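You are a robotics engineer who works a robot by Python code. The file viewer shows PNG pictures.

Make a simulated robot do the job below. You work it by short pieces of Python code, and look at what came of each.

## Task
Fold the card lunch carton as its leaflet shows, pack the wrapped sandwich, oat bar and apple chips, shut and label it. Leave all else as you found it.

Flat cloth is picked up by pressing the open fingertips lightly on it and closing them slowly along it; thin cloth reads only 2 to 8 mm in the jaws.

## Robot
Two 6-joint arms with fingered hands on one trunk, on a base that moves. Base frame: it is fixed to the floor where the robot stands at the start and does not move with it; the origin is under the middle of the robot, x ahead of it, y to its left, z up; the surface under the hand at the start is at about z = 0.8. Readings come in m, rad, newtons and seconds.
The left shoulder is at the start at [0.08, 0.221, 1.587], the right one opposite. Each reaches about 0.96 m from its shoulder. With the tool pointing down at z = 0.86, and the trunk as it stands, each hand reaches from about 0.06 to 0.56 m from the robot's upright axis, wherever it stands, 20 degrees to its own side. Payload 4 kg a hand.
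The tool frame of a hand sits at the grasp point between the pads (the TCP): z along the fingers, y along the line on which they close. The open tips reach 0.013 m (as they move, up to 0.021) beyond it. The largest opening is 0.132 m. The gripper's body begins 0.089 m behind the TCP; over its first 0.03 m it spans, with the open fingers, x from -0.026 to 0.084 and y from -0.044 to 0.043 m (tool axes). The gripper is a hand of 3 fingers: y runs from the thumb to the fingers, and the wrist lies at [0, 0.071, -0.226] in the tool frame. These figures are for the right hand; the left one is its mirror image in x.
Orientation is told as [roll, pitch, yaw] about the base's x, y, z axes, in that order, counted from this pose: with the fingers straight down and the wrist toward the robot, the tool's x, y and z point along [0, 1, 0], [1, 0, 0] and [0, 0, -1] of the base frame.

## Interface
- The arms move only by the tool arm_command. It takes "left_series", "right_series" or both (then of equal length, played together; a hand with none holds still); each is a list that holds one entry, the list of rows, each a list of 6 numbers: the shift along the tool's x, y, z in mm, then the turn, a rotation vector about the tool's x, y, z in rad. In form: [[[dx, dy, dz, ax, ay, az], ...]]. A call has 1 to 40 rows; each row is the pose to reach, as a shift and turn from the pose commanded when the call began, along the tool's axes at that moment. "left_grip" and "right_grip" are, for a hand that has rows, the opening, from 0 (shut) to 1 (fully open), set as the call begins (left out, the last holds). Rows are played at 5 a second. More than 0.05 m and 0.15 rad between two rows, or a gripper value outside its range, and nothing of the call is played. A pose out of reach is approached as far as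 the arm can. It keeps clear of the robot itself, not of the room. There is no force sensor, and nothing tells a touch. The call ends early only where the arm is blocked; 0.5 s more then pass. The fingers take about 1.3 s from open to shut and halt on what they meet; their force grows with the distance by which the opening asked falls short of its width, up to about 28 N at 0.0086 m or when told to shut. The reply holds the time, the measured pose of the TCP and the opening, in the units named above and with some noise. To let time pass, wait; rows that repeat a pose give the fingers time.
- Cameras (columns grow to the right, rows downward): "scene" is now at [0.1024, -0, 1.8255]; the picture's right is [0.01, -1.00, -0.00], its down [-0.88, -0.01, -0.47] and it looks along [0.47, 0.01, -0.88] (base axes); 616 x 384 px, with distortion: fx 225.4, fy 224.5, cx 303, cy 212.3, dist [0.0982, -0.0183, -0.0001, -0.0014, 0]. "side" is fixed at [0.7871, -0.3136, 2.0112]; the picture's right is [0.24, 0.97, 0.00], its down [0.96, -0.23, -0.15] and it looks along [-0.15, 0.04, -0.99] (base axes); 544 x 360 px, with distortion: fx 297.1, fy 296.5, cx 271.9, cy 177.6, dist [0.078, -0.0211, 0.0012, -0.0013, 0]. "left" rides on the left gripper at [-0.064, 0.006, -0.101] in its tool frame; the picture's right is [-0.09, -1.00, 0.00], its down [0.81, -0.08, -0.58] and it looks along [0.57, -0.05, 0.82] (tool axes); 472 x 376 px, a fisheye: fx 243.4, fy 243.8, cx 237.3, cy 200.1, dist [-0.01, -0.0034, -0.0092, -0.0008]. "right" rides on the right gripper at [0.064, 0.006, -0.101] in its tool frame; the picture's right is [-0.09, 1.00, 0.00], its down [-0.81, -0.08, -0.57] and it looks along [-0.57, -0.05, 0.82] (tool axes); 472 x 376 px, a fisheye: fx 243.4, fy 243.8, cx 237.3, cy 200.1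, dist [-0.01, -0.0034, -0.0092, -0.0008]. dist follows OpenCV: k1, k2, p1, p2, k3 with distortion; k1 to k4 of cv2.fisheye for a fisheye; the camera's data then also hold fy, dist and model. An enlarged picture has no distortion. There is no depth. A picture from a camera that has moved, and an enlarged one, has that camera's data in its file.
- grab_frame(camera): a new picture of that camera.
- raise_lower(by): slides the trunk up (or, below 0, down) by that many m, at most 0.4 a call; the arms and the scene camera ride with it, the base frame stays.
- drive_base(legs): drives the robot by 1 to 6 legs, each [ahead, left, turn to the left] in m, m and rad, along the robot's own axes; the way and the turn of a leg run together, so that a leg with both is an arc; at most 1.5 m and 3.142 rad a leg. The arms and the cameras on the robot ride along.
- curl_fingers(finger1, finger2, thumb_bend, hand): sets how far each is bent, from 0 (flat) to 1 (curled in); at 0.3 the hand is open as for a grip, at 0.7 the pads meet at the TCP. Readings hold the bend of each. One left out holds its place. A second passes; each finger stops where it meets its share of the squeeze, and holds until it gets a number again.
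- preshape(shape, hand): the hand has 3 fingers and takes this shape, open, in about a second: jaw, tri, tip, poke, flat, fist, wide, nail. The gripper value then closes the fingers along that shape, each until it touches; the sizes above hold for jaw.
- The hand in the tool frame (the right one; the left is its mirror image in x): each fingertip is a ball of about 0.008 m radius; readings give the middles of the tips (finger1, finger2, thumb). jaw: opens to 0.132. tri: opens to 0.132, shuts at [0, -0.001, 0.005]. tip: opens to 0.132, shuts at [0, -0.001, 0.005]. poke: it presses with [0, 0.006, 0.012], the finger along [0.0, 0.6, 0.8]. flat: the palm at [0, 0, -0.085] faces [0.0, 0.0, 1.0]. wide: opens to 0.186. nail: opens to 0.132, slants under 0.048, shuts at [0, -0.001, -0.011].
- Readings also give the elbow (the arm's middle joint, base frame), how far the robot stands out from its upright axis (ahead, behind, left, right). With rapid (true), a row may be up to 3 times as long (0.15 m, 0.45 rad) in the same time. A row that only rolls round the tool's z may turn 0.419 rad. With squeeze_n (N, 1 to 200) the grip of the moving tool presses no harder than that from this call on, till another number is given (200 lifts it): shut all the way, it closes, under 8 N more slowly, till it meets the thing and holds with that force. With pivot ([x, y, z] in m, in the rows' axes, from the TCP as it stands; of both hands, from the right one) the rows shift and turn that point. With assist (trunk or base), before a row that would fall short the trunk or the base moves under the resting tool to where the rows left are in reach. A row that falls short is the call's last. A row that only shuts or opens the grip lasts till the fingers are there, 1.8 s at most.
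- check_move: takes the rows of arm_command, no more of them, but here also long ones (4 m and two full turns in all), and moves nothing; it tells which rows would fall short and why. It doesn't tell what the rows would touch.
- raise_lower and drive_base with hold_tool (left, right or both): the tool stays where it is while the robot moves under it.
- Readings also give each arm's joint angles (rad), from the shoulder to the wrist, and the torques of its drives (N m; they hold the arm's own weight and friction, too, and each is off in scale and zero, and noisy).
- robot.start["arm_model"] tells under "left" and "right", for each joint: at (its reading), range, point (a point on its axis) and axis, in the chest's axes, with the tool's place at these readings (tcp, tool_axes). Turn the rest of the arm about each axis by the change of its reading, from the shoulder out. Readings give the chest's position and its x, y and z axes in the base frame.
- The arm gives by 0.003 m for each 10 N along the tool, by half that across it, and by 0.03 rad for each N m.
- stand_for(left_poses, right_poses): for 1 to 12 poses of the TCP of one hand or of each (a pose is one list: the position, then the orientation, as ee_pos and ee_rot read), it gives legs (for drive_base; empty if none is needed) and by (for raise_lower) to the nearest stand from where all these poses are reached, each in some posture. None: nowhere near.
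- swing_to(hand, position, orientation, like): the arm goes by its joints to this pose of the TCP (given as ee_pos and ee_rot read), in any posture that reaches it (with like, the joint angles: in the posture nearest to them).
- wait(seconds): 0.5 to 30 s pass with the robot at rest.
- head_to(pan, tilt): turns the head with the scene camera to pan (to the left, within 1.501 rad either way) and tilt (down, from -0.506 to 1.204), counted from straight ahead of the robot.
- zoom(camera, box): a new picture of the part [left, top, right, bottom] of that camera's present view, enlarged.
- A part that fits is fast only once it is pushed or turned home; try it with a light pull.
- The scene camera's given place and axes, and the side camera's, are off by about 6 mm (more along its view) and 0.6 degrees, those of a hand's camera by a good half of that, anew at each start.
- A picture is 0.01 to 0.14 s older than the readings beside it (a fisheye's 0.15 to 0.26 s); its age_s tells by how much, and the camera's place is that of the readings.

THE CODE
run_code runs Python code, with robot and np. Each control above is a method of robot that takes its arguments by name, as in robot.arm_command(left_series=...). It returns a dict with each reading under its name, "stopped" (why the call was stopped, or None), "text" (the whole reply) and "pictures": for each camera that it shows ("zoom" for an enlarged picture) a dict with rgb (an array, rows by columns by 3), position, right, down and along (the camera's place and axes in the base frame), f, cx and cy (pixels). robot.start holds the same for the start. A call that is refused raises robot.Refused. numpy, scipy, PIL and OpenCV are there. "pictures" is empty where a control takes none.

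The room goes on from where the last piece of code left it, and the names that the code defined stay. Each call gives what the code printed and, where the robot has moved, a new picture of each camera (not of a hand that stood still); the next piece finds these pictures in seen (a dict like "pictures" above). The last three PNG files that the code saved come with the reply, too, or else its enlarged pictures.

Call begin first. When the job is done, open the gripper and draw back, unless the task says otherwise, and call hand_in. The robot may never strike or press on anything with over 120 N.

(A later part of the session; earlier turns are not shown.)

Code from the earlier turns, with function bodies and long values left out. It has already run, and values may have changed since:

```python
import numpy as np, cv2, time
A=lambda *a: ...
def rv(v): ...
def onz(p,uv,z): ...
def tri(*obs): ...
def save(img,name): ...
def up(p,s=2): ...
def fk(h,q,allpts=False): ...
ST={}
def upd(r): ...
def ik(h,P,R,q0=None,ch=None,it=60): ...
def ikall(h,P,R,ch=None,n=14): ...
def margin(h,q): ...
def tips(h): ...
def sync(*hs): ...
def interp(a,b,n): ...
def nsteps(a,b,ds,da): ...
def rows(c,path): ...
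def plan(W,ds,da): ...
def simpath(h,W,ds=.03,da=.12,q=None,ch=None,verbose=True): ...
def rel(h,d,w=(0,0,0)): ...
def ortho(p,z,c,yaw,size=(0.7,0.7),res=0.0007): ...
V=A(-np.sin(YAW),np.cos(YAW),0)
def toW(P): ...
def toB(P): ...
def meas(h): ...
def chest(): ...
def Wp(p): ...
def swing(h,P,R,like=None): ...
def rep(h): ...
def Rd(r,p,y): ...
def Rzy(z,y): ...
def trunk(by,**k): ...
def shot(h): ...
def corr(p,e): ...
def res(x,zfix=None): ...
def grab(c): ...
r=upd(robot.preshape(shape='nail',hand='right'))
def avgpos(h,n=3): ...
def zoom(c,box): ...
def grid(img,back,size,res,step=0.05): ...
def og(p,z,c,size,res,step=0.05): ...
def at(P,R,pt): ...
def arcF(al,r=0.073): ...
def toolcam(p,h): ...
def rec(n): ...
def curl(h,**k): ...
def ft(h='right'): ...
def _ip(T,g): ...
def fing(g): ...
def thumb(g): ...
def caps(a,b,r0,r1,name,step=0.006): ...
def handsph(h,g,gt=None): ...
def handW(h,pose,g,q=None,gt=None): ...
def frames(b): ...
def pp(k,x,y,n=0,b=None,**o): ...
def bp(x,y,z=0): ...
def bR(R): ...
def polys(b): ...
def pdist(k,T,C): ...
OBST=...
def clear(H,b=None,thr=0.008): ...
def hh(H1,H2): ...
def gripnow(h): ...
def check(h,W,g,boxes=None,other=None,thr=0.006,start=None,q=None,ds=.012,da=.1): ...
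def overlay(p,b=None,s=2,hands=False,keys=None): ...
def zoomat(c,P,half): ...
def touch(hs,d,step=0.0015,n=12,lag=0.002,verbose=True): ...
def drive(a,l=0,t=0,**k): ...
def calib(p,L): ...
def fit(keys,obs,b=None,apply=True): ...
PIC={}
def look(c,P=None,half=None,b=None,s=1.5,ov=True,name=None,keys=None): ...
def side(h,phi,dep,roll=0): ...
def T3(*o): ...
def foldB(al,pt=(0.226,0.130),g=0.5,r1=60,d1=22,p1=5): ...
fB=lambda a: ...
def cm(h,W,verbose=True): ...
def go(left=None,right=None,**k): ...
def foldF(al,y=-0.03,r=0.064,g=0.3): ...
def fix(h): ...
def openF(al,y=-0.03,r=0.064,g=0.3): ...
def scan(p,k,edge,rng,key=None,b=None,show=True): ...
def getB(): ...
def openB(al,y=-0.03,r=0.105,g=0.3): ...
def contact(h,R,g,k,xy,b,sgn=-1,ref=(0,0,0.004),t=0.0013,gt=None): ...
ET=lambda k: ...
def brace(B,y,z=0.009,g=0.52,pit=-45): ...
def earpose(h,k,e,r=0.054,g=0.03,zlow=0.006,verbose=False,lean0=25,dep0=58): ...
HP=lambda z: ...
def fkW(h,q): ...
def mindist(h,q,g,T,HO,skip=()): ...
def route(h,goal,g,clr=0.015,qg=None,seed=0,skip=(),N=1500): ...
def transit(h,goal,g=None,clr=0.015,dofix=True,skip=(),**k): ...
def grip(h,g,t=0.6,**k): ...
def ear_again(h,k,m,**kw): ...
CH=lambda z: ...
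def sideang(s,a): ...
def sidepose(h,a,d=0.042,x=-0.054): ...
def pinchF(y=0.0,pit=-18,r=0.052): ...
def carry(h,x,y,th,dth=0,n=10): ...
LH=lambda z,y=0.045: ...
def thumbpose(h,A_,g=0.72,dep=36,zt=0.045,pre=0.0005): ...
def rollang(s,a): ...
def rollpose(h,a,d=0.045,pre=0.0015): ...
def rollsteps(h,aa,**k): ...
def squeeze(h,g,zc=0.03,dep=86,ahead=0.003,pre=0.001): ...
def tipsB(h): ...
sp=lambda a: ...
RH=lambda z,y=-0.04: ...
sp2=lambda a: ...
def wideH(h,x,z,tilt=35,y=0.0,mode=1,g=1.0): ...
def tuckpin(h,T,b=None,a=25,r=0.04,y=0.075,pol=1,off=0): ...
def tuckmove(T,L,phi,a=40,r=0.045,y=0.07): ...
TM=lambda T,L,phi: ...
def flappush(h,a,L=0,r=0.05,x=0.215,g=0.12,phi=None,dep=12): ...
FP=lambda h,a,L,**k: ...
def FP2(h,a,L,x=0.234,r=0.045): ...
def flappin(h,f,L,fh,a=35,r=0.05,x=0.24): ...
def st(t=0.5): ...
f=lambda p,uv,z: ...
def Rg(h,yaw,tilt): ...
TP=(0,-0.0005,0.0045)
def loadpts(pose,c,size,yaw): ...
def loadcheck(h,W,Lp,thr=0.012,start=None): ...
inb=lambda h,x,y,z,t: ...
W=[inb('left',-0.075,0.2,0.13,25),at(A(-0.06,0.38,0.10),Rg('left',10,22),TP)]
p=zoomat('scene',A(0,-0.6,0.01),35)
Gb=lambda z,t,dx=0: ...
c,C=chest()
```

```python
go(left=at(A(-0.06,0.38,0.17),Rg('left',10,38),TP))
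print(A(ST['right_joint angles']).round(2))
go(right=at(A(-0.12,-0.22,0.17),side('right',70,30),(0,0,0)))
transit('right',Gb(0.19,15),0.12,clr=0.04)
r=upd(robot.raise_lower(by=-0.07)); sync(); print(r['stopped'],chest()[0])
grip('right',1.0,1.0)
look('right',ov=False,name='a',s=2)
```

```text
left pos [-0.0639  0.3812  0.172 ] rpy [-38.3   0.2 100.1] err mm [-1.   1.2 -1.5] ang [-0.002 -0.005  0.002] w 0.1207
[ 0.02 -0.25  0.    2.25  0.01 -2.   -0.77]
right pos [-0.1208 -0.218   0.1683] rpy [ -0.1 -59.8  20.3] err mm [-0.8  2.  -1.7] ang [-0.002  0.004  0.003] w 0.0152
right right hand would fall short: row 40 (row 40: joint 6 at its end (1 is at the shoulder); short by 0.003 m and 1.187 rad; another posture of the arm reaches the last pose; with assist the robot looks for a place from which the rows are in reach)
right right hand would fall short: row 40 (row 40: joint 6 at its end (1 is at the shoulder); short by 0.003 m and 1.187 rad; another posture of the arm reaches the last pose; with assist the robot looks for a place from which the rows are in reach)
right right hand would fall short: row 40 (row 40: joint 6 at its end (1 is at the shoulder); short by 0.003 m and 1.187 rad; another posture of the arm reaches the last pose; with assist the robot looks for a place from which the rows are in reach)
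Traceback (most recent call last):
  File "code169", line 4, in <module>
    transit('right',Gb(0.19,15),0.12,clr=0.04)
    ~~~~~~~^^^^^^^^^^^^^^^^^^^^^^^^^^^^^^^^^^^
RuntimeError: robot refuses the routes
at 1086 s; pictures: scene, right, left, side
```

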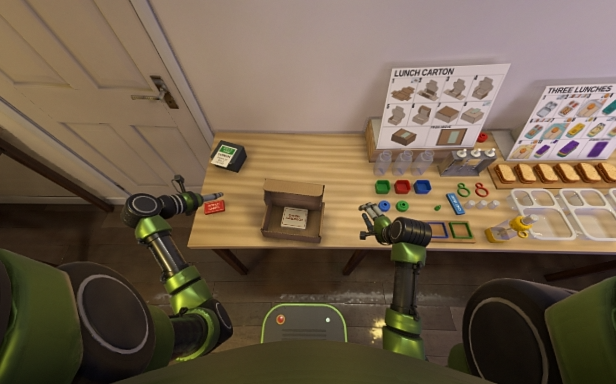

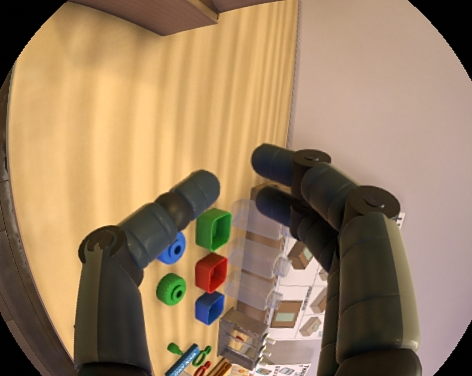

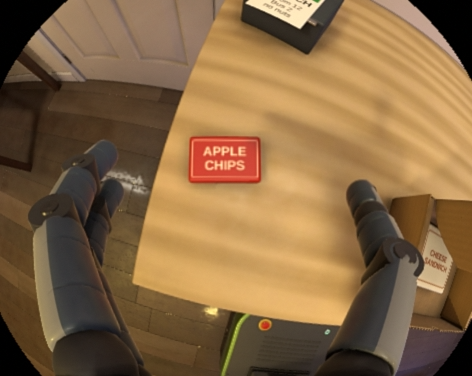

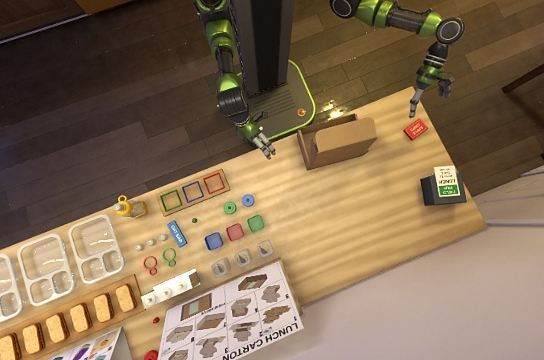

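```python
W=[at(A(-0.10,-0.25,0.18),Rg('right',0,35),TP),at(A(-0.04,-0.48,0.18),Rg('right',-45,25),TP),Gb(0.18,15)]
check('right',W,0.12,thr=0.04)
go(right=W)
r=upd(robot.raise_lower(by=-0.07)); sync(); print(r['stopped'],chest()[0])
grip('right',1.0,1.0)
look('right',ov=False,name='a',s=2)
```

```text
right ikerr 0.0000 margin 0.30 jump 0.09 q [ 0.71  0.63  0.    1.12  0.42 -1.14  2.1 ] hands 339 forearm/forearm {}
right right hand would fall short: row 3 (row 3: joint 6 at its end (1 is at the shoulder); short by 0.038 m and 1.117 rad; another posture of the arm reaches the last pose; with assist the robot looks for a place from which the rows are in reach)
Traceback (most recent call last):
  File "code170", line 3, in <module>
    go(right=W)
    ~~^^^^^^^^^
  File "code61", line 16, in go
    if not cm(h,w,False): raise RuntimeError('check_move refuses')
                          ^^^^^^^^^^^^^^^^^^^^^^^^^^^^^^^^^^^^^^^^
RuntimeError: check_move refuses
at 1086 s; pictures: scene, side
```

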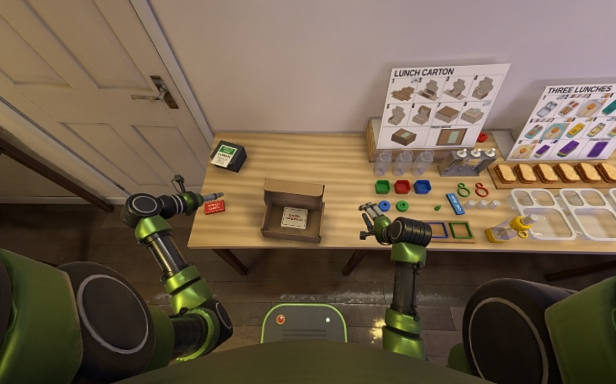

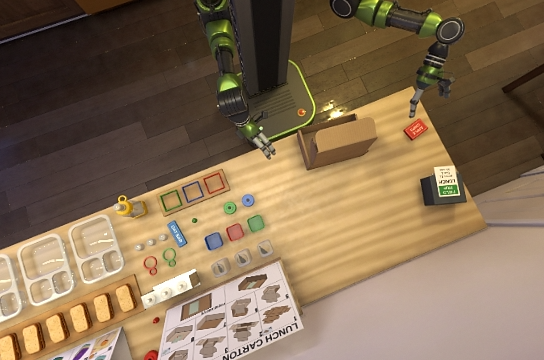

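```python
for w in W: go(right=w,quiet=True)
r=upd(robot.raise_lower(by=-0.07)); sync(); print(r['stopped'],chest()[0])
grip('right',1.0,1.0); rep('right')
look('right',ov=False,name='a',s=2)
```

```text
None [-0.5921 -0.0026  0.5907]
right pos [ 0.0075 -0.6595  0.1144] rpy [  15.    -0.2 -170.3] err mm [0.1 0.5 0.1] ang [0. 0. 0.] w 0.1319
at 1099 s; pictures: scene, right, left, side, a.png
```

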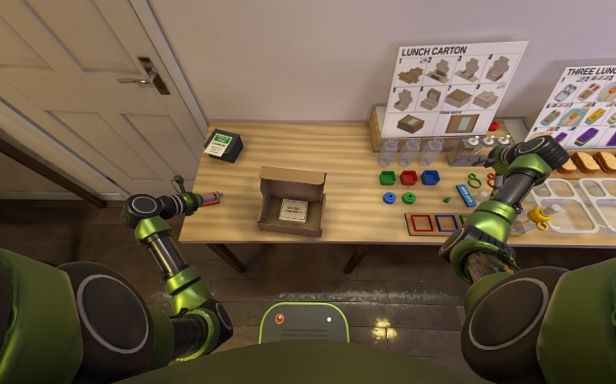

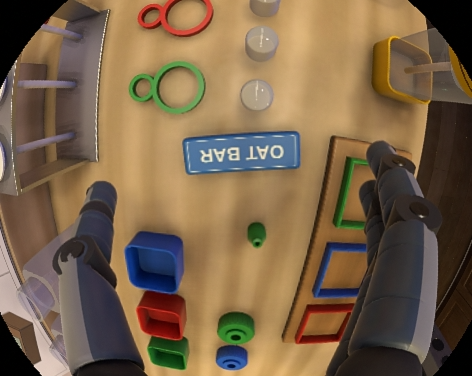

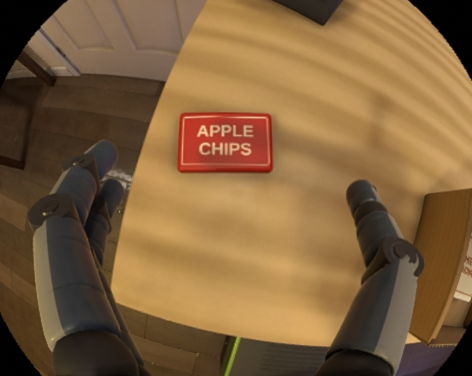

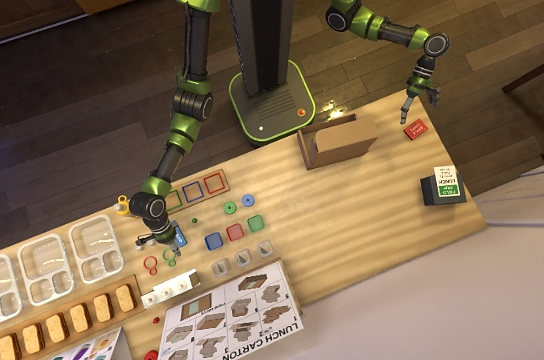

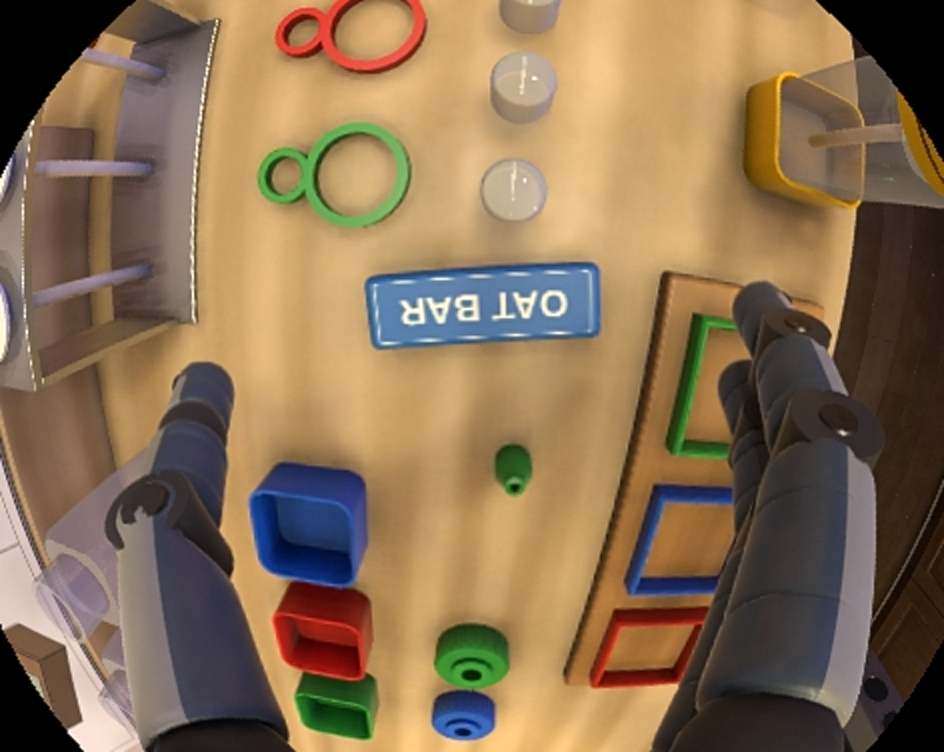

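```python
w=at(A(0.004,-0.63,0.075),Rg('right',9.5-90,35),TP); check('right',w,1.0,thr=0.03)
go(right=w); st(1); look('right',ov=False,name='b',s=2)
```

```text
right ikerr 0.0000 margin 0.90 jump 0.08 q [ 0.58  0.38  0.    1.32  0.17 -0.82  2.1 ] hands 457 forearm/forearm {}
right pos [ 0.003  -0.6279  0.0788] rpy [  35.4   -0.1 -170.5] err mm [-0.1 -0.3  0.1] ang [-0.006  0.001  0.001] w 0.1319
at 1101 s; pictures: scene, right, side, b.png
```

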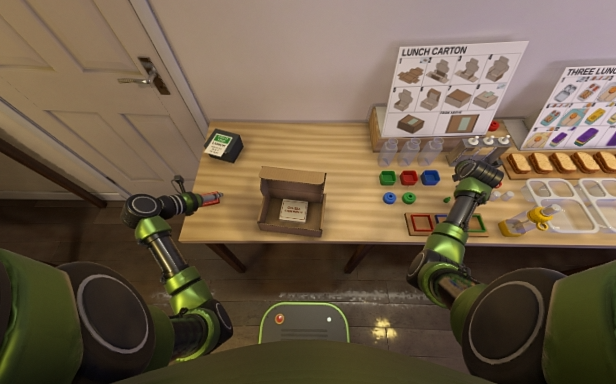

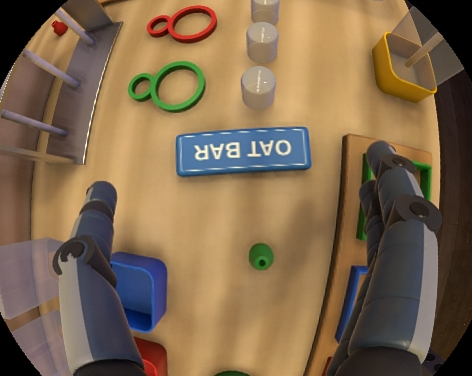

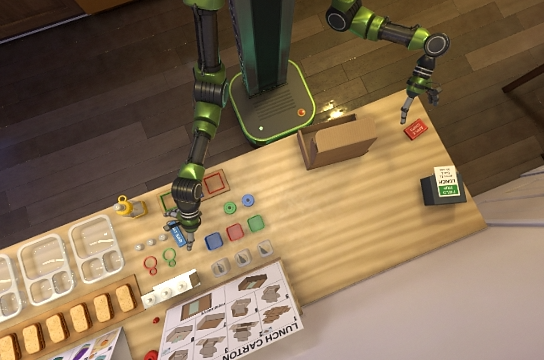

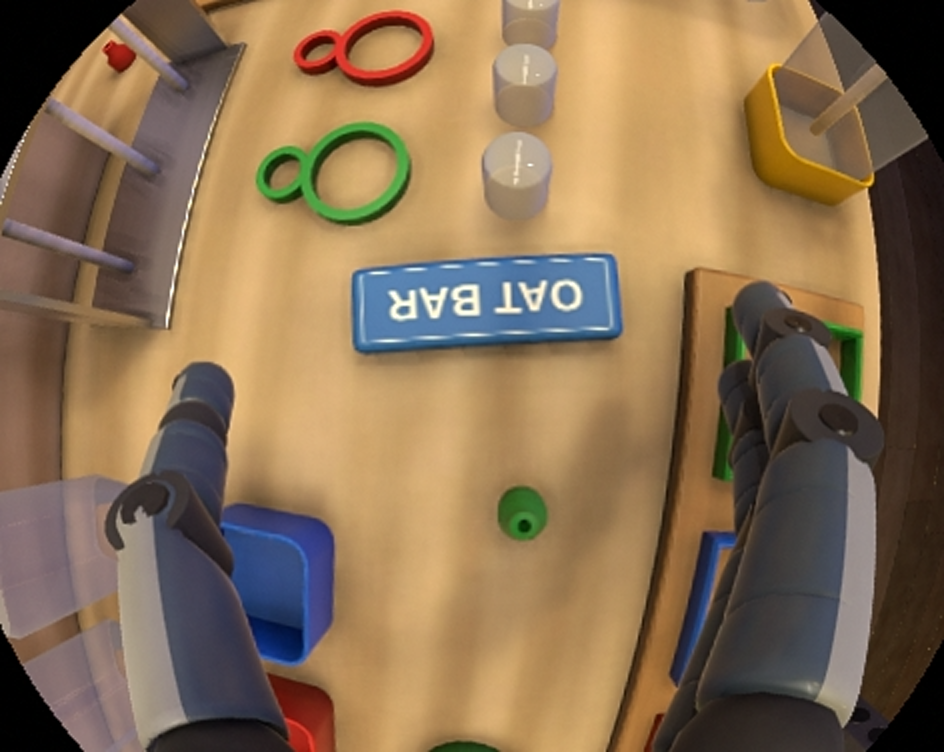

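```python
a,b=PIC['a'],PIC['b']
BC=A([T3((a,2,u),(b,2,v)) for u,v in(((373,283),(359,277)),((593,271),(610,261)),((594,328),(615,327)),((379,341),(360,340)),((553,303),(567,295)))])
zt=BC[:,2].mean(); print(zt)
f=lambda p,uv,z:onz(p,(A(uv)+.5)/2-.5,z).round(4)
O=f(a,[(365,277),(600,263),(601,335),(372,349)],zt-0.003); print(O,O.mean(0)); O2=f(b,[(352,270),(617,253),(623,336),(353,352)],zt-0.003); print(O2,O2.mean(0))
print('board'); T3((a,2,(667,272)),(b,2,(693,269))); print(f(b,[(685,275),(682,350)],0.0))
print('ring',f(b,[(360,224),(411,172)],0.0),'cap',f(b,[(517,219)],0),'ringc',T3((a,2,(359,175)),(b,2,(356,171))))
```

```text
[ 0.0565 -0.6652  0.0097] [0.0006, 0.0006]
[-0.0412 -0.68    0.0109] [0.0001, 0.0001]
[-0.0452 -0.6542  0.0099] [0.0004, 0.0004]
[ 0.0516 -0.6396  0.014 ] [0.0005, 0.0005]
[-0.0247 -0.6638  0.0127] [0.0001, 0.0001]
0.011427868732861286
[[ 0.06   -0.6678  0.0084]
 [-0.0446 -0.6839  0.0084]
 [-0.0498 -0.651   0.0084]
 [ 0.0555 -0.6342  0.0084]] [ 0.0053 -0.6592  0.0084]
[[ 0.0609 -0.6682  0.0084]
 [-0.0443 -0.6846  0.0084]
 [-0.0485 -0.6512  0.0084]
 [ 0.0561 -0.6351  0.0084]] [ 0.006  -0.6598  0.0084]
board
[-0.0792 -0.6845  0.0038] [0.0001, 0.0001]
[[-0.0771 -0.6824  0.    ]
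 [-0.077  -0.6499  0.    ]]
[ 0.0669 -0.7145  0.0057] [0.0004, 0.0004]
ring [[ 0.0633 -0.6912  0.    ]
 [ 0.0441 -0.7168  0.    ]] cap [[-0.0034 -0.6974  0.    ]] ringc [ 0.0669 -0.7145  0.0057]
at 1101 s; pictures: none, as the robot has not moved
```

```python
Gb=lambda z,t:at(A(0.0057,-0.6595,z),Rg('right',8.8-90,t),TP)
OBST['board']=(A(-.18,-.686,0),A(-.077,-.4,.006))
check('right',[Gb(0.07,9),Gb(0.0095,9)],0.92,thr=0.015)
go(right=Gb(0.07,9),rg=0.92); fix('right')
go(right=Gb(0.026,9),ds=0.01); fix('right'); print(tips('right'))
look('right',ov=False,name='r1',s=2)
```

```text
right ikerr 0.0000 margin 0.61 jump 0.12 q [ 0.73  0.73  0.    0.65  0.58 -0.89  1.93] hands 473 forearm/forearm {'ftip-table': '-1@1', 'ttip-table': '2@1', 'ftip-board': '5@1'}
right pos [ 0.0049 -0.6597  0.0749] rpy [   9.3   -0.1 -171. ] err mm [-0.2 -0.8  0.5] ang [-0.005  0.     0.003] w 0.12
right pos [ 0.0044 -0.6575  0.0743] rpy [   8.8    0.  -171.5] err mm [-0.7  1.4 -0.1] ang [ 0.003  0.    -0.005] w 0.1217
right pos [ 0.0054 -0.6591  0.0296] rpy [   8.8    0.  -171.5] err mm [ 0.3 -0.2 -0.8] ang [ 0.003  0.    -0.005] w 0.1217
right pos [ 0.0039 -0.6588  0.0309] rpy [   9.1    0.2 -171.1] err mm [-1.2  0.1  0.5] ang [-0.001 -0.003  0.001] w 0.1217
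[[-0.0616 -0.6822  0.0271]
 [-0.0651 -0.6579  0.0235]
 [ 0.073  -0.6481  0.028 ]]
at 1107 s; pictures: scene, right, side, r1.png
```

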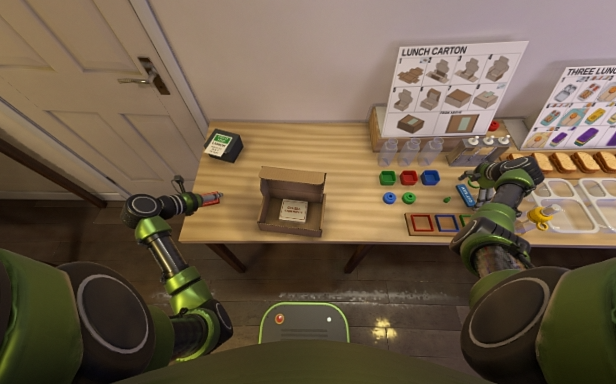

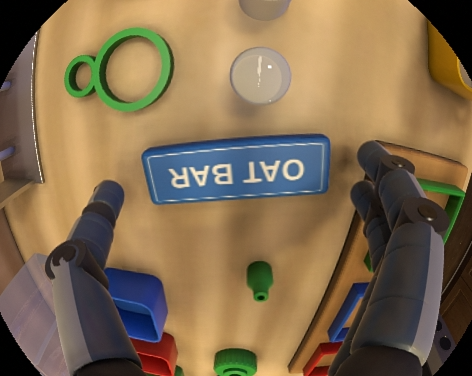

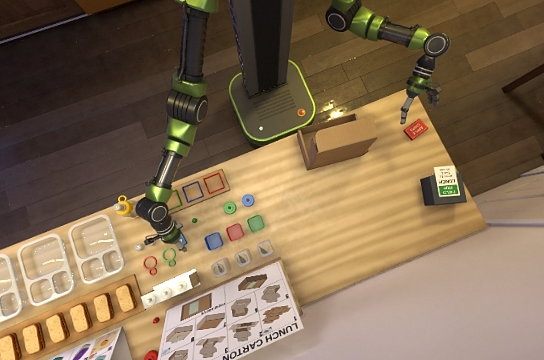

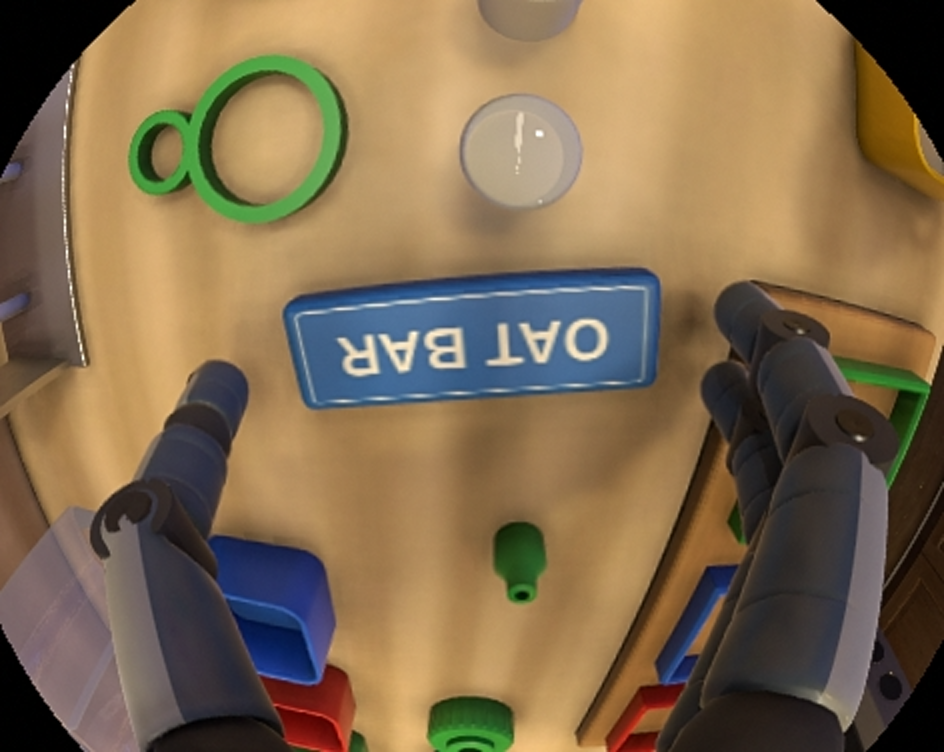

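```python
Gb2=lambda z:at(A(0.0072,-0.6595,z),rv([0,np.radians(1.2),0])@Rg('right',8.8-90,9),TP)
go(right=Gb2(0.018),ds=0.005); go(right=Gb2(0.0093),ds=0.004); st(.5); print(tips('right'))
grip('right',0.0,1.5,squeeze_n=7); rep('right'); print(tips('right'))
GB=meas('right')
go(right=rel('right',(0,0,0.025)),ds=0.006); st(.5); rep('right')
look('right',ov=False,name='r1',s=2)
```

```text
right pos [ 0.0068 -0.6592  0.0221] rpy [   8.8   -0.9 -171.2] err mm [ 0.1 -0.3 -0.4] ang [ 0.002 -0.005 -0.   ] w 0.1217
right pos [ 0.0072 -0.6582  0.0139] rpy [   8.8   -0.9 -171.3] err mm [0.5 0.7 0.1] ang [ 0.002 -0.005 -0.002] w 0.1217
[[-0.0584 -0.6815  0.0114]
 [-0.0619 -0.6572  0.0079]
 [ 0.0763 -0.6478  0.0098]]
right pos [ 0.0072 -0.6583  0.0138] rpy [   8.8   -0.9 -171.2] err mm [0.5 0.6 0. ] ang [ 0.002 -0.005 -0.   ] w 0.1009
[[-0.0496 -0.6803  0.0118]
 [-0.0536 -0.6562  0.0081]
 [ 0.065  -0.6496  0.0093]]
right pos [ 0.0066 -0.6574  0.0395] rpy [   8.8   -0.9 -171.3] err mm [-0.1  1.5  0.7] ang [ 0.002 -0.005 -0.002] w 0.1009
right pos [ 0.0067 -0.6571  0.0394] rpy [   8.8   -0.9 -171.2] err mm [-0.   1.8  0.6] ang [ 0.002 -0.005 -0.   ] w 0.1009
at 1115 s; pictures: scene, right, side, r1.png
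```

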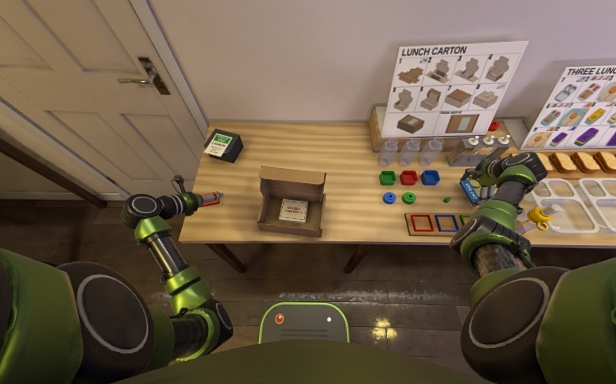

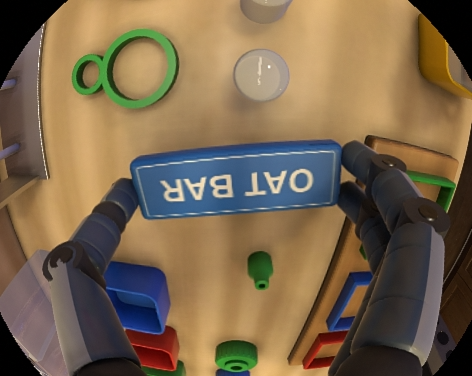

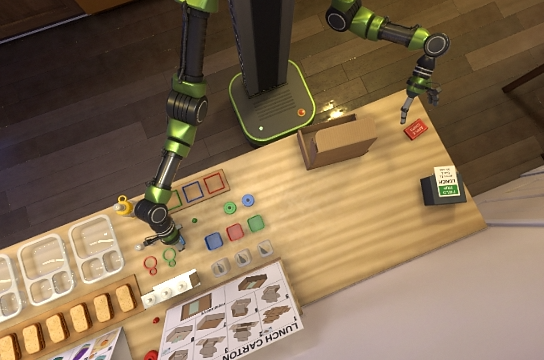

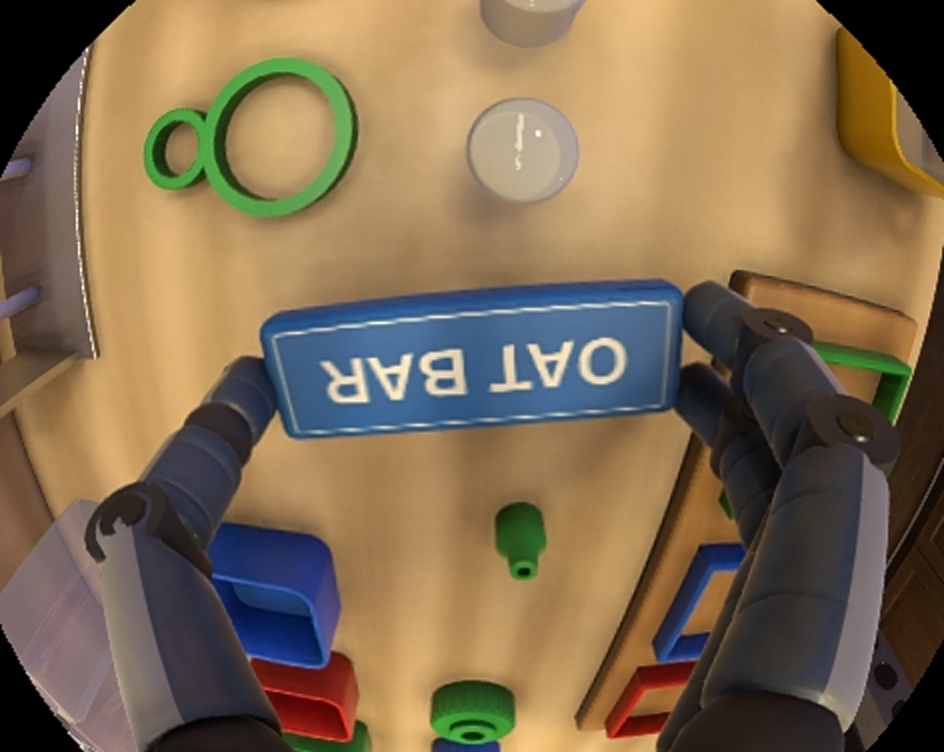

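```python
Lb=loadpts(GB,(0.0062,-0.6595,0.0063),(0.106,0.034,0.0125),8.8)
go(right=rel('right',(0,0,0.06)),ds=0.015)
r=upd(robot.raise_lower(by=0.05)); sync(); print(r['stopped'],chest()[0])
W=[at(A(-0.03,-0.48,0.14),Rg('right',-50,18),TP),at(A(-0.11,-0.24,0.125),Rg('right',-12,25),TP)]
check('right',W,0.77,thr=0.04); go(right=W,ds=0.025,da=0.08)
OBST.pop('sand',None)
W1=[inb('right',-0.065,-0.15,0.112,25),inb('right',-0.06,0.0,0.105,25)]
W2=[inb('right',x,0,z,t) for x,z,t in[(-0.04,0.085,24),(-0.01,0.068,26),(0.038,0.05,31),(0.038,0.041,31)]]
check('right',W1+W2,0.77,thr=0.02); loadcheck('right',W1+W2,Lb,thr=0.02)
P,R=W2[-1]; C=P+Lb@R.T; print('lowest',C[:,2].min(),((C-bp(0,0,0))@bR(np.eye(3))).min(0),((C-bp(0,0,0))@bR(np.eye(3))).max(0))
go(right=W1,ds=0.02,da=0.08); fix('right')
look('right',name='r1')
```

```text
right pos [ 0.0063 -0.6584  0.1013] rpy [   8.8   -0.9 -171.2] err mm [-0.3  0.5  2.5] ang [ 0.001 -0.005 -0.   ] w 0.1009
None [-0.5923 -0.0031  0.6383]
right ikerr 0.0000 margin 0.49 jump 0.06 q [ 0.21 -0.18  0.    2.07  0.7  -1.48  1.49] hands 343 forearm/forearm {}
right pos [-0.1126 -0.2411  0.1293] rpy [  24.9   -0.2 -101.9] err mm [-0.6 -1.   0.2] ang [-0.003  0.003  0.001] w 0.1009
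right ikerr 0.0000 margin 0.40 jump 0.04 q [-0.55  0.04  0.    1.56  0.37 -0.81  1.9 ] hands 197 tprox/tprox {'ftip-F': '14@2', 'ftip-eFr': '15@1', 'ftip-or': '13@1', 'ftip-sr': '13@1', 'ftip-ir': '14@1', 'cam-T': '18@2', 'cam-L': '5@4', 'ftip-B': '18@4', 'wrist-T': '16@4'}
load {'or': '12@1', 'sr': '12@1', 'ir': '12@1', 'F': '13@1', 'eFr': '14@1', 'B': '16@4'}
lowest 0.025282798634146075 [ 0.021  -0.0546  0.0253] [0.0579 0.0516 0.0513]
right pos [-0.1527  0.0486  0.1085] rpy [ 24.8  -0.1 -97.2] err mm [-0.5  0.3 -0.6] ang [-0.002  0.004  0.   ] w 0.1009
right pos [-0.1527  0.0483  0.1086] rpy [ 24.8   0.  -97.2] err mm [-0.6  0.  -0.5] ang [0.    0.003 0.   ] w 0.1009
at 1127 s; pictures: scene, right, left, side, r1.png
```

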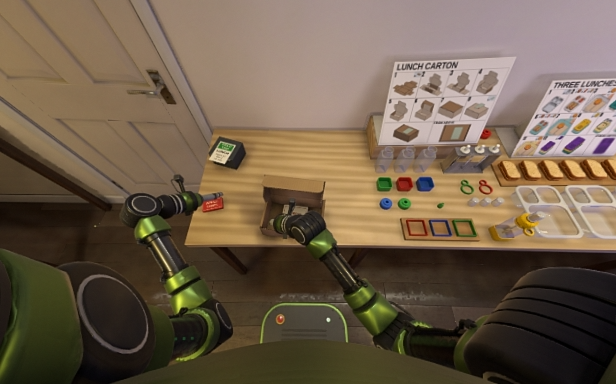

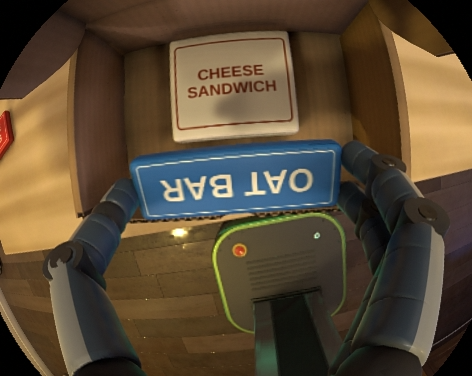

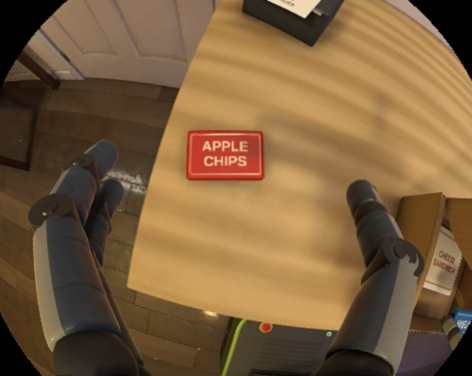

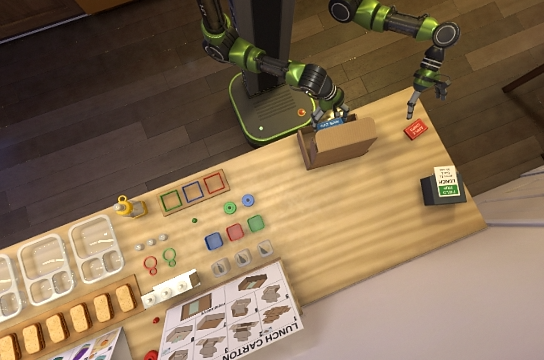

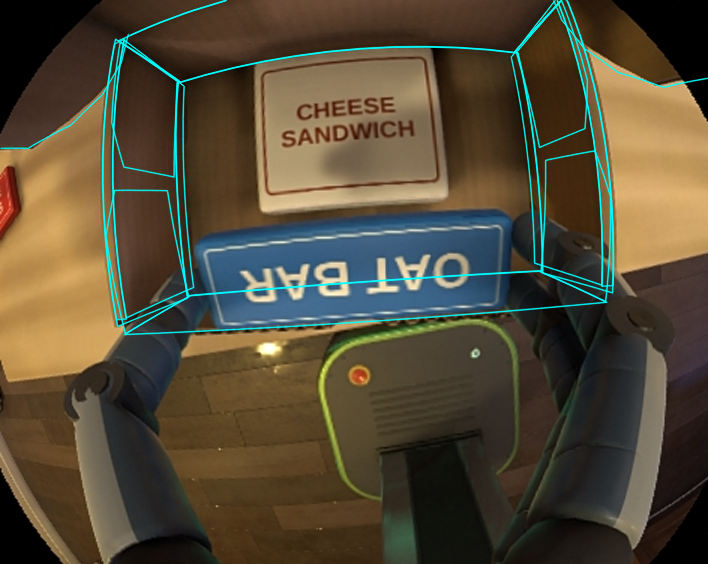

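```python
W2=[inb('right',x,0.002,z,t) for x,z,t in[(-0.04,0.085,24),(-0.01,0.068,26),(0.038,0.05,32),(0.040,0.0395,33)]]
go(right=W2,ds=0.008,da=0.05); st(.6)
look('right',ov=False,name='r0')
grip('right',0.92,1.0,squeeze_n=200)
Wo=[inb('right',x,0,z,t) for x,z,t in[(0.02,0.06,32),(-0.03,0.08,27),(-0.06,0.108,27),(-0.07,0.125,28)]]
check('right',Wo,0.92,thr=0.012)
go(right=Wo,ds=0.015); st(.5)
look('right',name='r1')
```

```text
right pos [-0.0533  0.037   0.0447] rpy [ 32.9  -0.5 -97.4] err mm [-0.  -0.8  1.4] ang [-0.008  0.003 -0.003] w 0.0986
right ikerr 0.0000 margin 0.55 jump 0.04 q [-0.74 -0.14  0.    2.01  0.18 -1.07  2.23] hands 197 tmid/tprox {}
right pos [-0.1629  0.0483  0.1282] rpy [ 28.1  -0.3 -97.3] err mm [-0.6 -1.2 -0.8] ang [-0.006 -0.002 -0.002] w 0.1207
at 1137 s; pictures: scene, right, side, r0.png, r1.png
```

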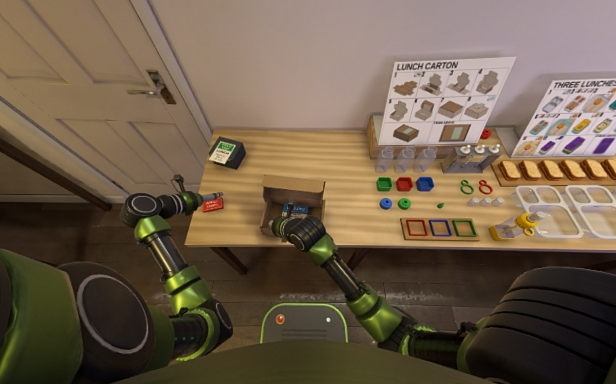

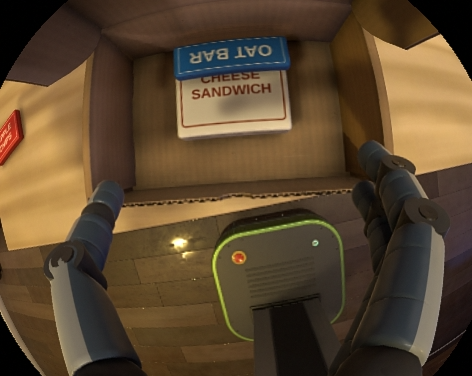

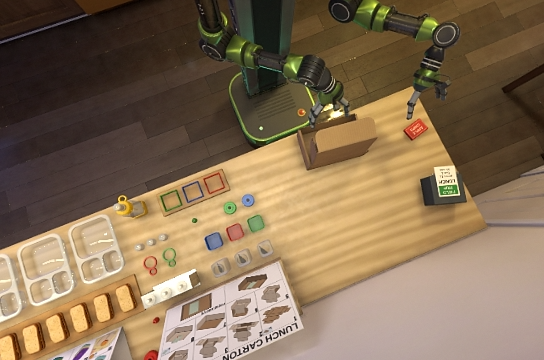

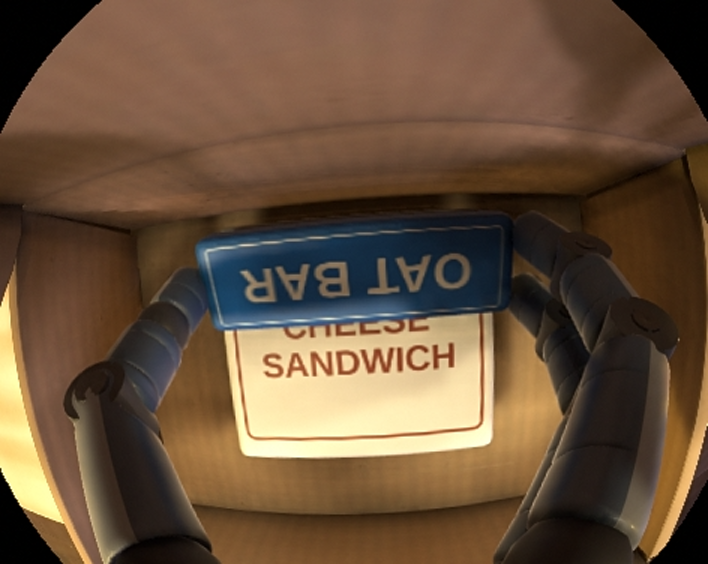

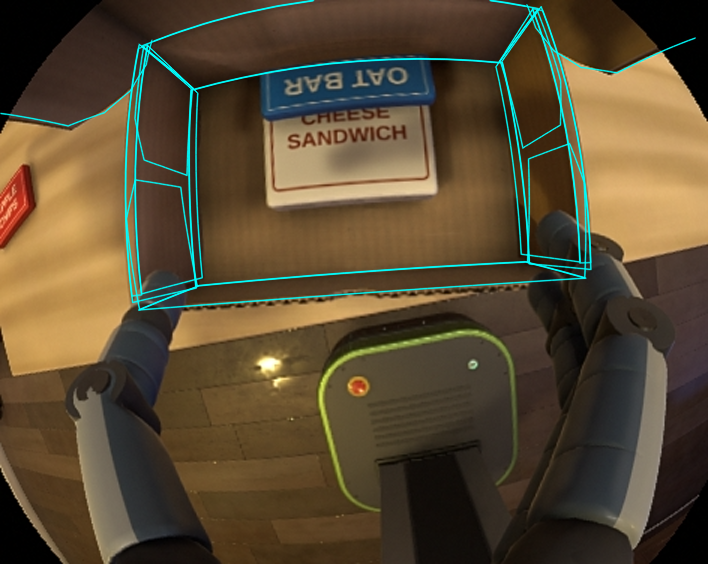

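```python
tob=lambda P:((A(P)-bp(0,0,0))@bR(np.eye(3))).round(4)
print(tob(onz(PIC['r1'],(A([(263,119),(434,104)])+.5)/1.5-.5,0.027)),tob(onz(PIC['r1'],(A([(267,203),(437,191)])+.5)/1.5-.5,0.021)))
W=[inb('right',-0.07,-0.2,0.13,28),at(A(-0.10,-0.24,0.15),Rg('right',10,35),TP)]
check('right',W,0.92,thr=0.02); go(right=W)
del OBST['chips']
Gc=lambda z,t=9:at(A(-0.0165,0.3945,z),rv([0,0,np.radians(14.3)])@rv([np.radians(1.0),0,0])@Rg('left',0,t),TP)
check('left',[Gc(0.07),Gc(0.0095)],0.82,thr=0.015)
go(left=Gc(0.07),lg=0.82); go(left=Gc(0.028),ds=0.01); fix('left'); print(tips('left'))
look('left',ov=False,name='l1',s=2)
```

```text
[[ 0.0263  0.0526  0.027 ]
 [ 0.0265 -0.0545  0.027 ]] [[-0.0282  0.0539  0.021 ]
 [-0.0294 -0.0513  0.021 ]]
right ikerr 0.0000 margin 0.28 jump 0.07 q [ 0.34 -0.14  0.    2.05  0.9  -1.72  1.05] hands 208 ttip/tprox {}
right pos [-0.1021 -0.2428  0.1538] rpy [ 35.2   0.1 -80. ] err mm [ 0.3 -1.9  0.1] ang [ 0.002 -0.003 -0.001] w 0.1207
left ikerr 0.0000 margin 0.33 jump 0.10 q [ 0.49  0.36  0.    1.14  0.69 -1.54  1.24] hands 352 forearm/forearm {'ftip-table': '0@1', 'ttip-table': '1@1'}
left pos [-0.0178  0.3953  0.0729] rpy [ -8.7  -0.9 104.3] err mm [-0.5  0.6 -1.6] ang [-0.003  0.005 -0.   ] w 0.1087
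left pos [-0.017   0.3958  0.0316] rpy [ -8.8  -0.8 104.3] err mm [ 0.3  1.1 -0.9] ang [-0.004  0.002 -0.   ] w 0.1087
left pos [-0.0167  0.3946  0.0321] rpy [ -8.9  -1.2 104.2] err mm [ 0.6 -0.1 -0.4] ang [ 0.003  0.003 -0.001] w 0.1087
[[-0.0203  0.4579  0.0304]
 [-0.0426  0.4524  0.0265]
 [-0.0015  0.3339  0.0266]]
at 1145 s; pictures: scene, right, left, side, l1.png
```

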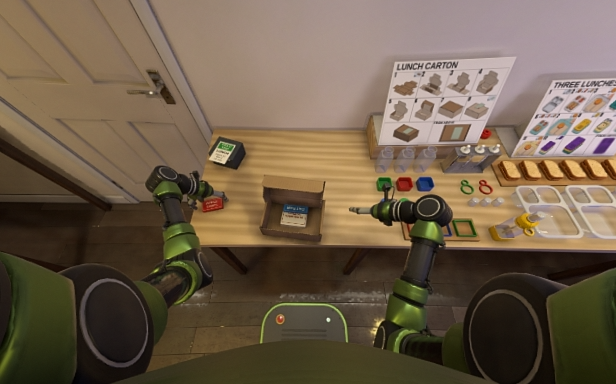

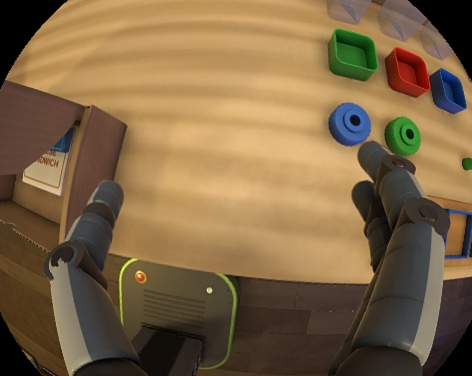

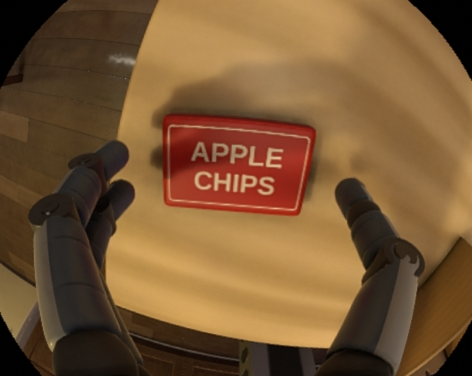

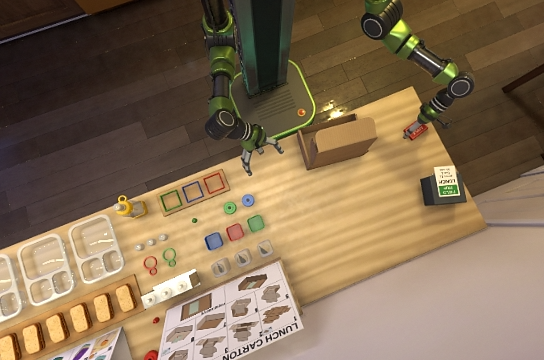

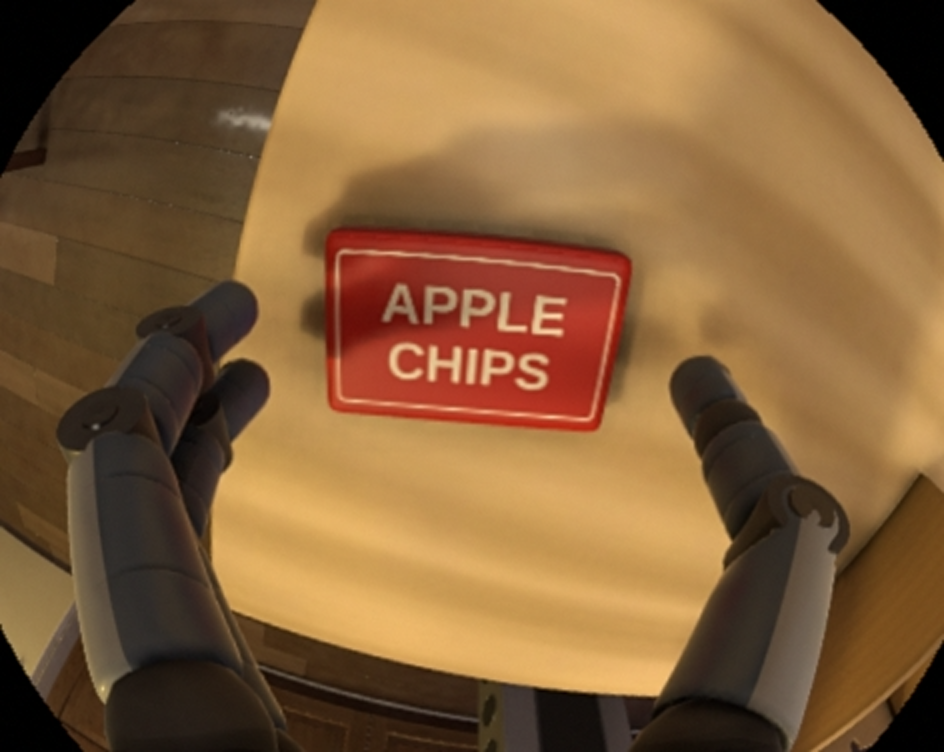

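```python
print(onz(PIC['l1'],(A([(326,231),(633,257),(599,431),(328,411)])+.5)/2-.5,0.007).round(4))
go(left=Gc(0.0088),ds=0.005); st(.5); rep('left'); print(tips('left'))
grip('left',0.0,1.5,squeeze_n=6); rep('left'); print(tips('left'))
GC=meas('left')
go(left=rel('left',(0,0,0.03)),ds=0.006); st(.5)
look('left',ov=False,name='l1',s=1.5)
```

```text
[[-0.0002  0.4428  0.007 ]
 [ 0.0215  0.3604  0.007 ]
 [-0.0321  0.3463  0.007 ]
 [-0.0543  0.4292  0.007 ]]
left pos [-0.0168  0.3949  0.0144] rpy [ -9.2  -1.1 104.3] err mm [0.5 0.1 1.1] ang [ 0.003 -0.002 -0.   ] w 0.1087
left pos [-0.017   0.3949  0.0142] rpy [ -9.2  -1.1 104.3] err mm [0.3 0.2 0.9] ang [ 0.003 -0.002 -0.   ] w 0.1087
[[-0.0207  0.4582  0.0125]
 [-0.043   0.4526  0.0085]
 [-0.0018  0.3342  0.0088]]
left pos [-0.017   0.3948  0.0143] rpy [ -9.2  -1.1 104.3] err mm [0.3 0.1 1. ] ang [ 0.003 -0.002 -0.   ] w 0.0802
[[-0.0167  0.4435  0.0121]
 [-0.0394  0.4369  0.0082]
 [-0.0027  0.3445  0.0089]]
left pos [-0.0159  0.3943  0.0415] rpy [ -9.3  -1.1 104.2] err mm [ 1.4 -0.4 -1.8] ang [ 0.003 -0.004 -0.001] w 0.0802
at 1151 s; pictures: scene, left, side, l1.png
```

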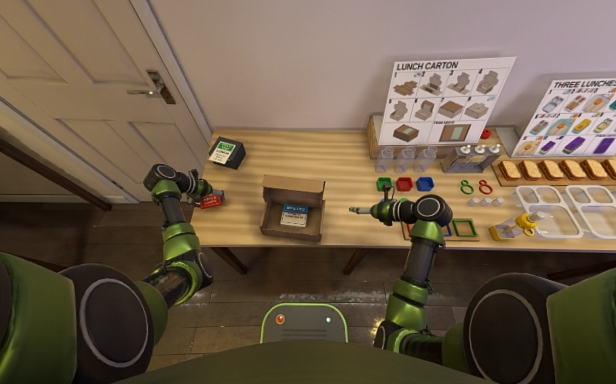

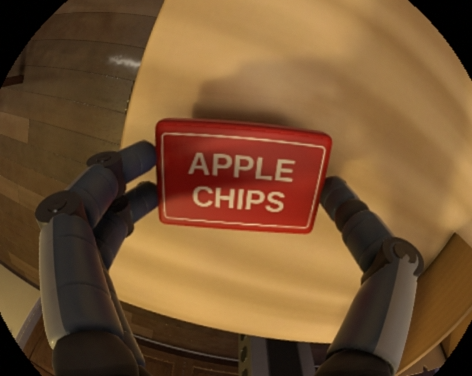

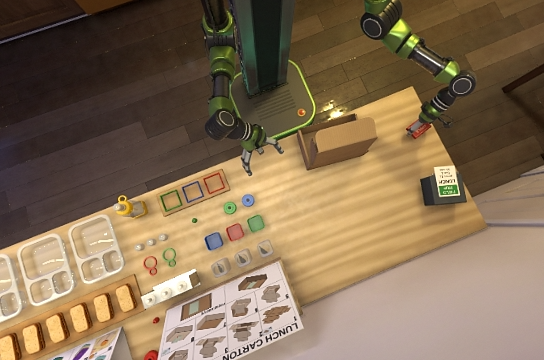

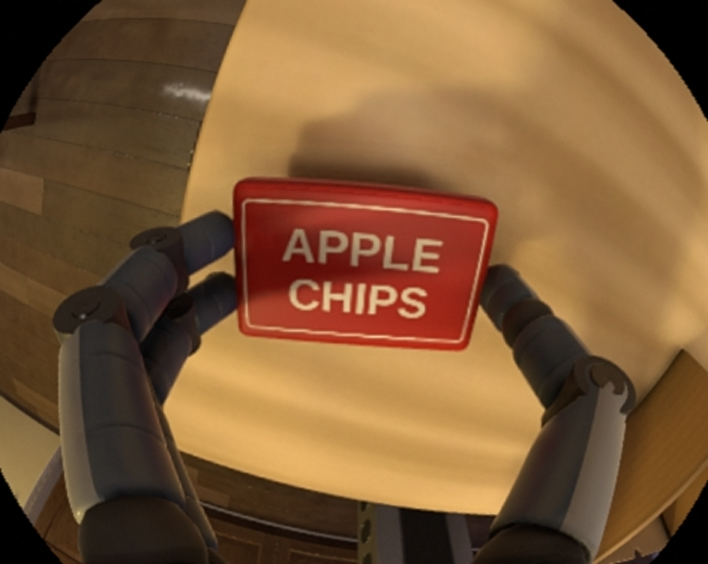

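```python
Lc=loadpts(GC,(-0.0163,0.3946,0.006),(0.056,0.085,0.012),14.5)
W1=[at(A(-0.06,0.33,0.10),Rg('left',5,18),TP),inb('left',-0.06,0.19,0.115,24),inb('left',-0.065,0.08,0.112,22),inb('left',-0.06,0.0,0.108,20)]
W2=[inb('left',x,0.001,z,t) for x,z,t in[(-0.04,0.092,17),(-0.03,0.07,17),(-0.008,0.048,18),(-0.006,0.0375,18)]]
check('left',W1+W2,0.62,thr=0.02); loadcheck('left',W1+W2,Lc,thr=0.02)
P,R=W2[-1]; C=tob(P+Lc@R.T); print(C.min(0),C.max(0))
go(left=W1,ds=0.02,da=0.08); fix('left')
go(left=W2,ds=0.008,da=0.05); st(.6)
look('left',ov=False,name='l0')
```

```text
left ikerr 0.0000 margin 0.23 jump 0.06 q [-0.25 -0.03  0.    1.7   0.67 -1.31  1.53] hands 144 tprox/ttip {'cam-T': '8@4', 'ftip-ol': '18@3', 'ftip-F': '17@4', 'ftip-eFl': '19@3', 'ftip-sl': '18@3', 'ftip-il': '18@3', 'wrist-T': '12@7'}
load {'F': '7@4', 'ol': '16@3', 'sl': '17@3', 'eFl': '17@3', 'il': '17@3'}
[-0.0341 -0.0418  0.0226] [0.0232 0.0437 0.0448]
left pos [-0.1515  0.0489  0.1088] rpy [-20.4  -0.4  82.8] err mm [ 0.1 -0.4 -3.4] ang [ 0.006 -0.008  0.001] w 0.0802
left pos [-0.1509  0.0479  0.112 ] rpy [-19.9  -0.2  82.8] err mm [ 0.8 -1.3 -0.2] ang [0.003 0.002 0.   ] w 0.0802
left pos [-0.0971  0.0426  0.0436] rpy [-18.1  -0.   82.8] err mm [ 0.7 -0.8  1.8] ang [-0.    -0.002  0.   ] w 0.0802
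at 1162 s; pictures: scene, left, side, l0.png
```

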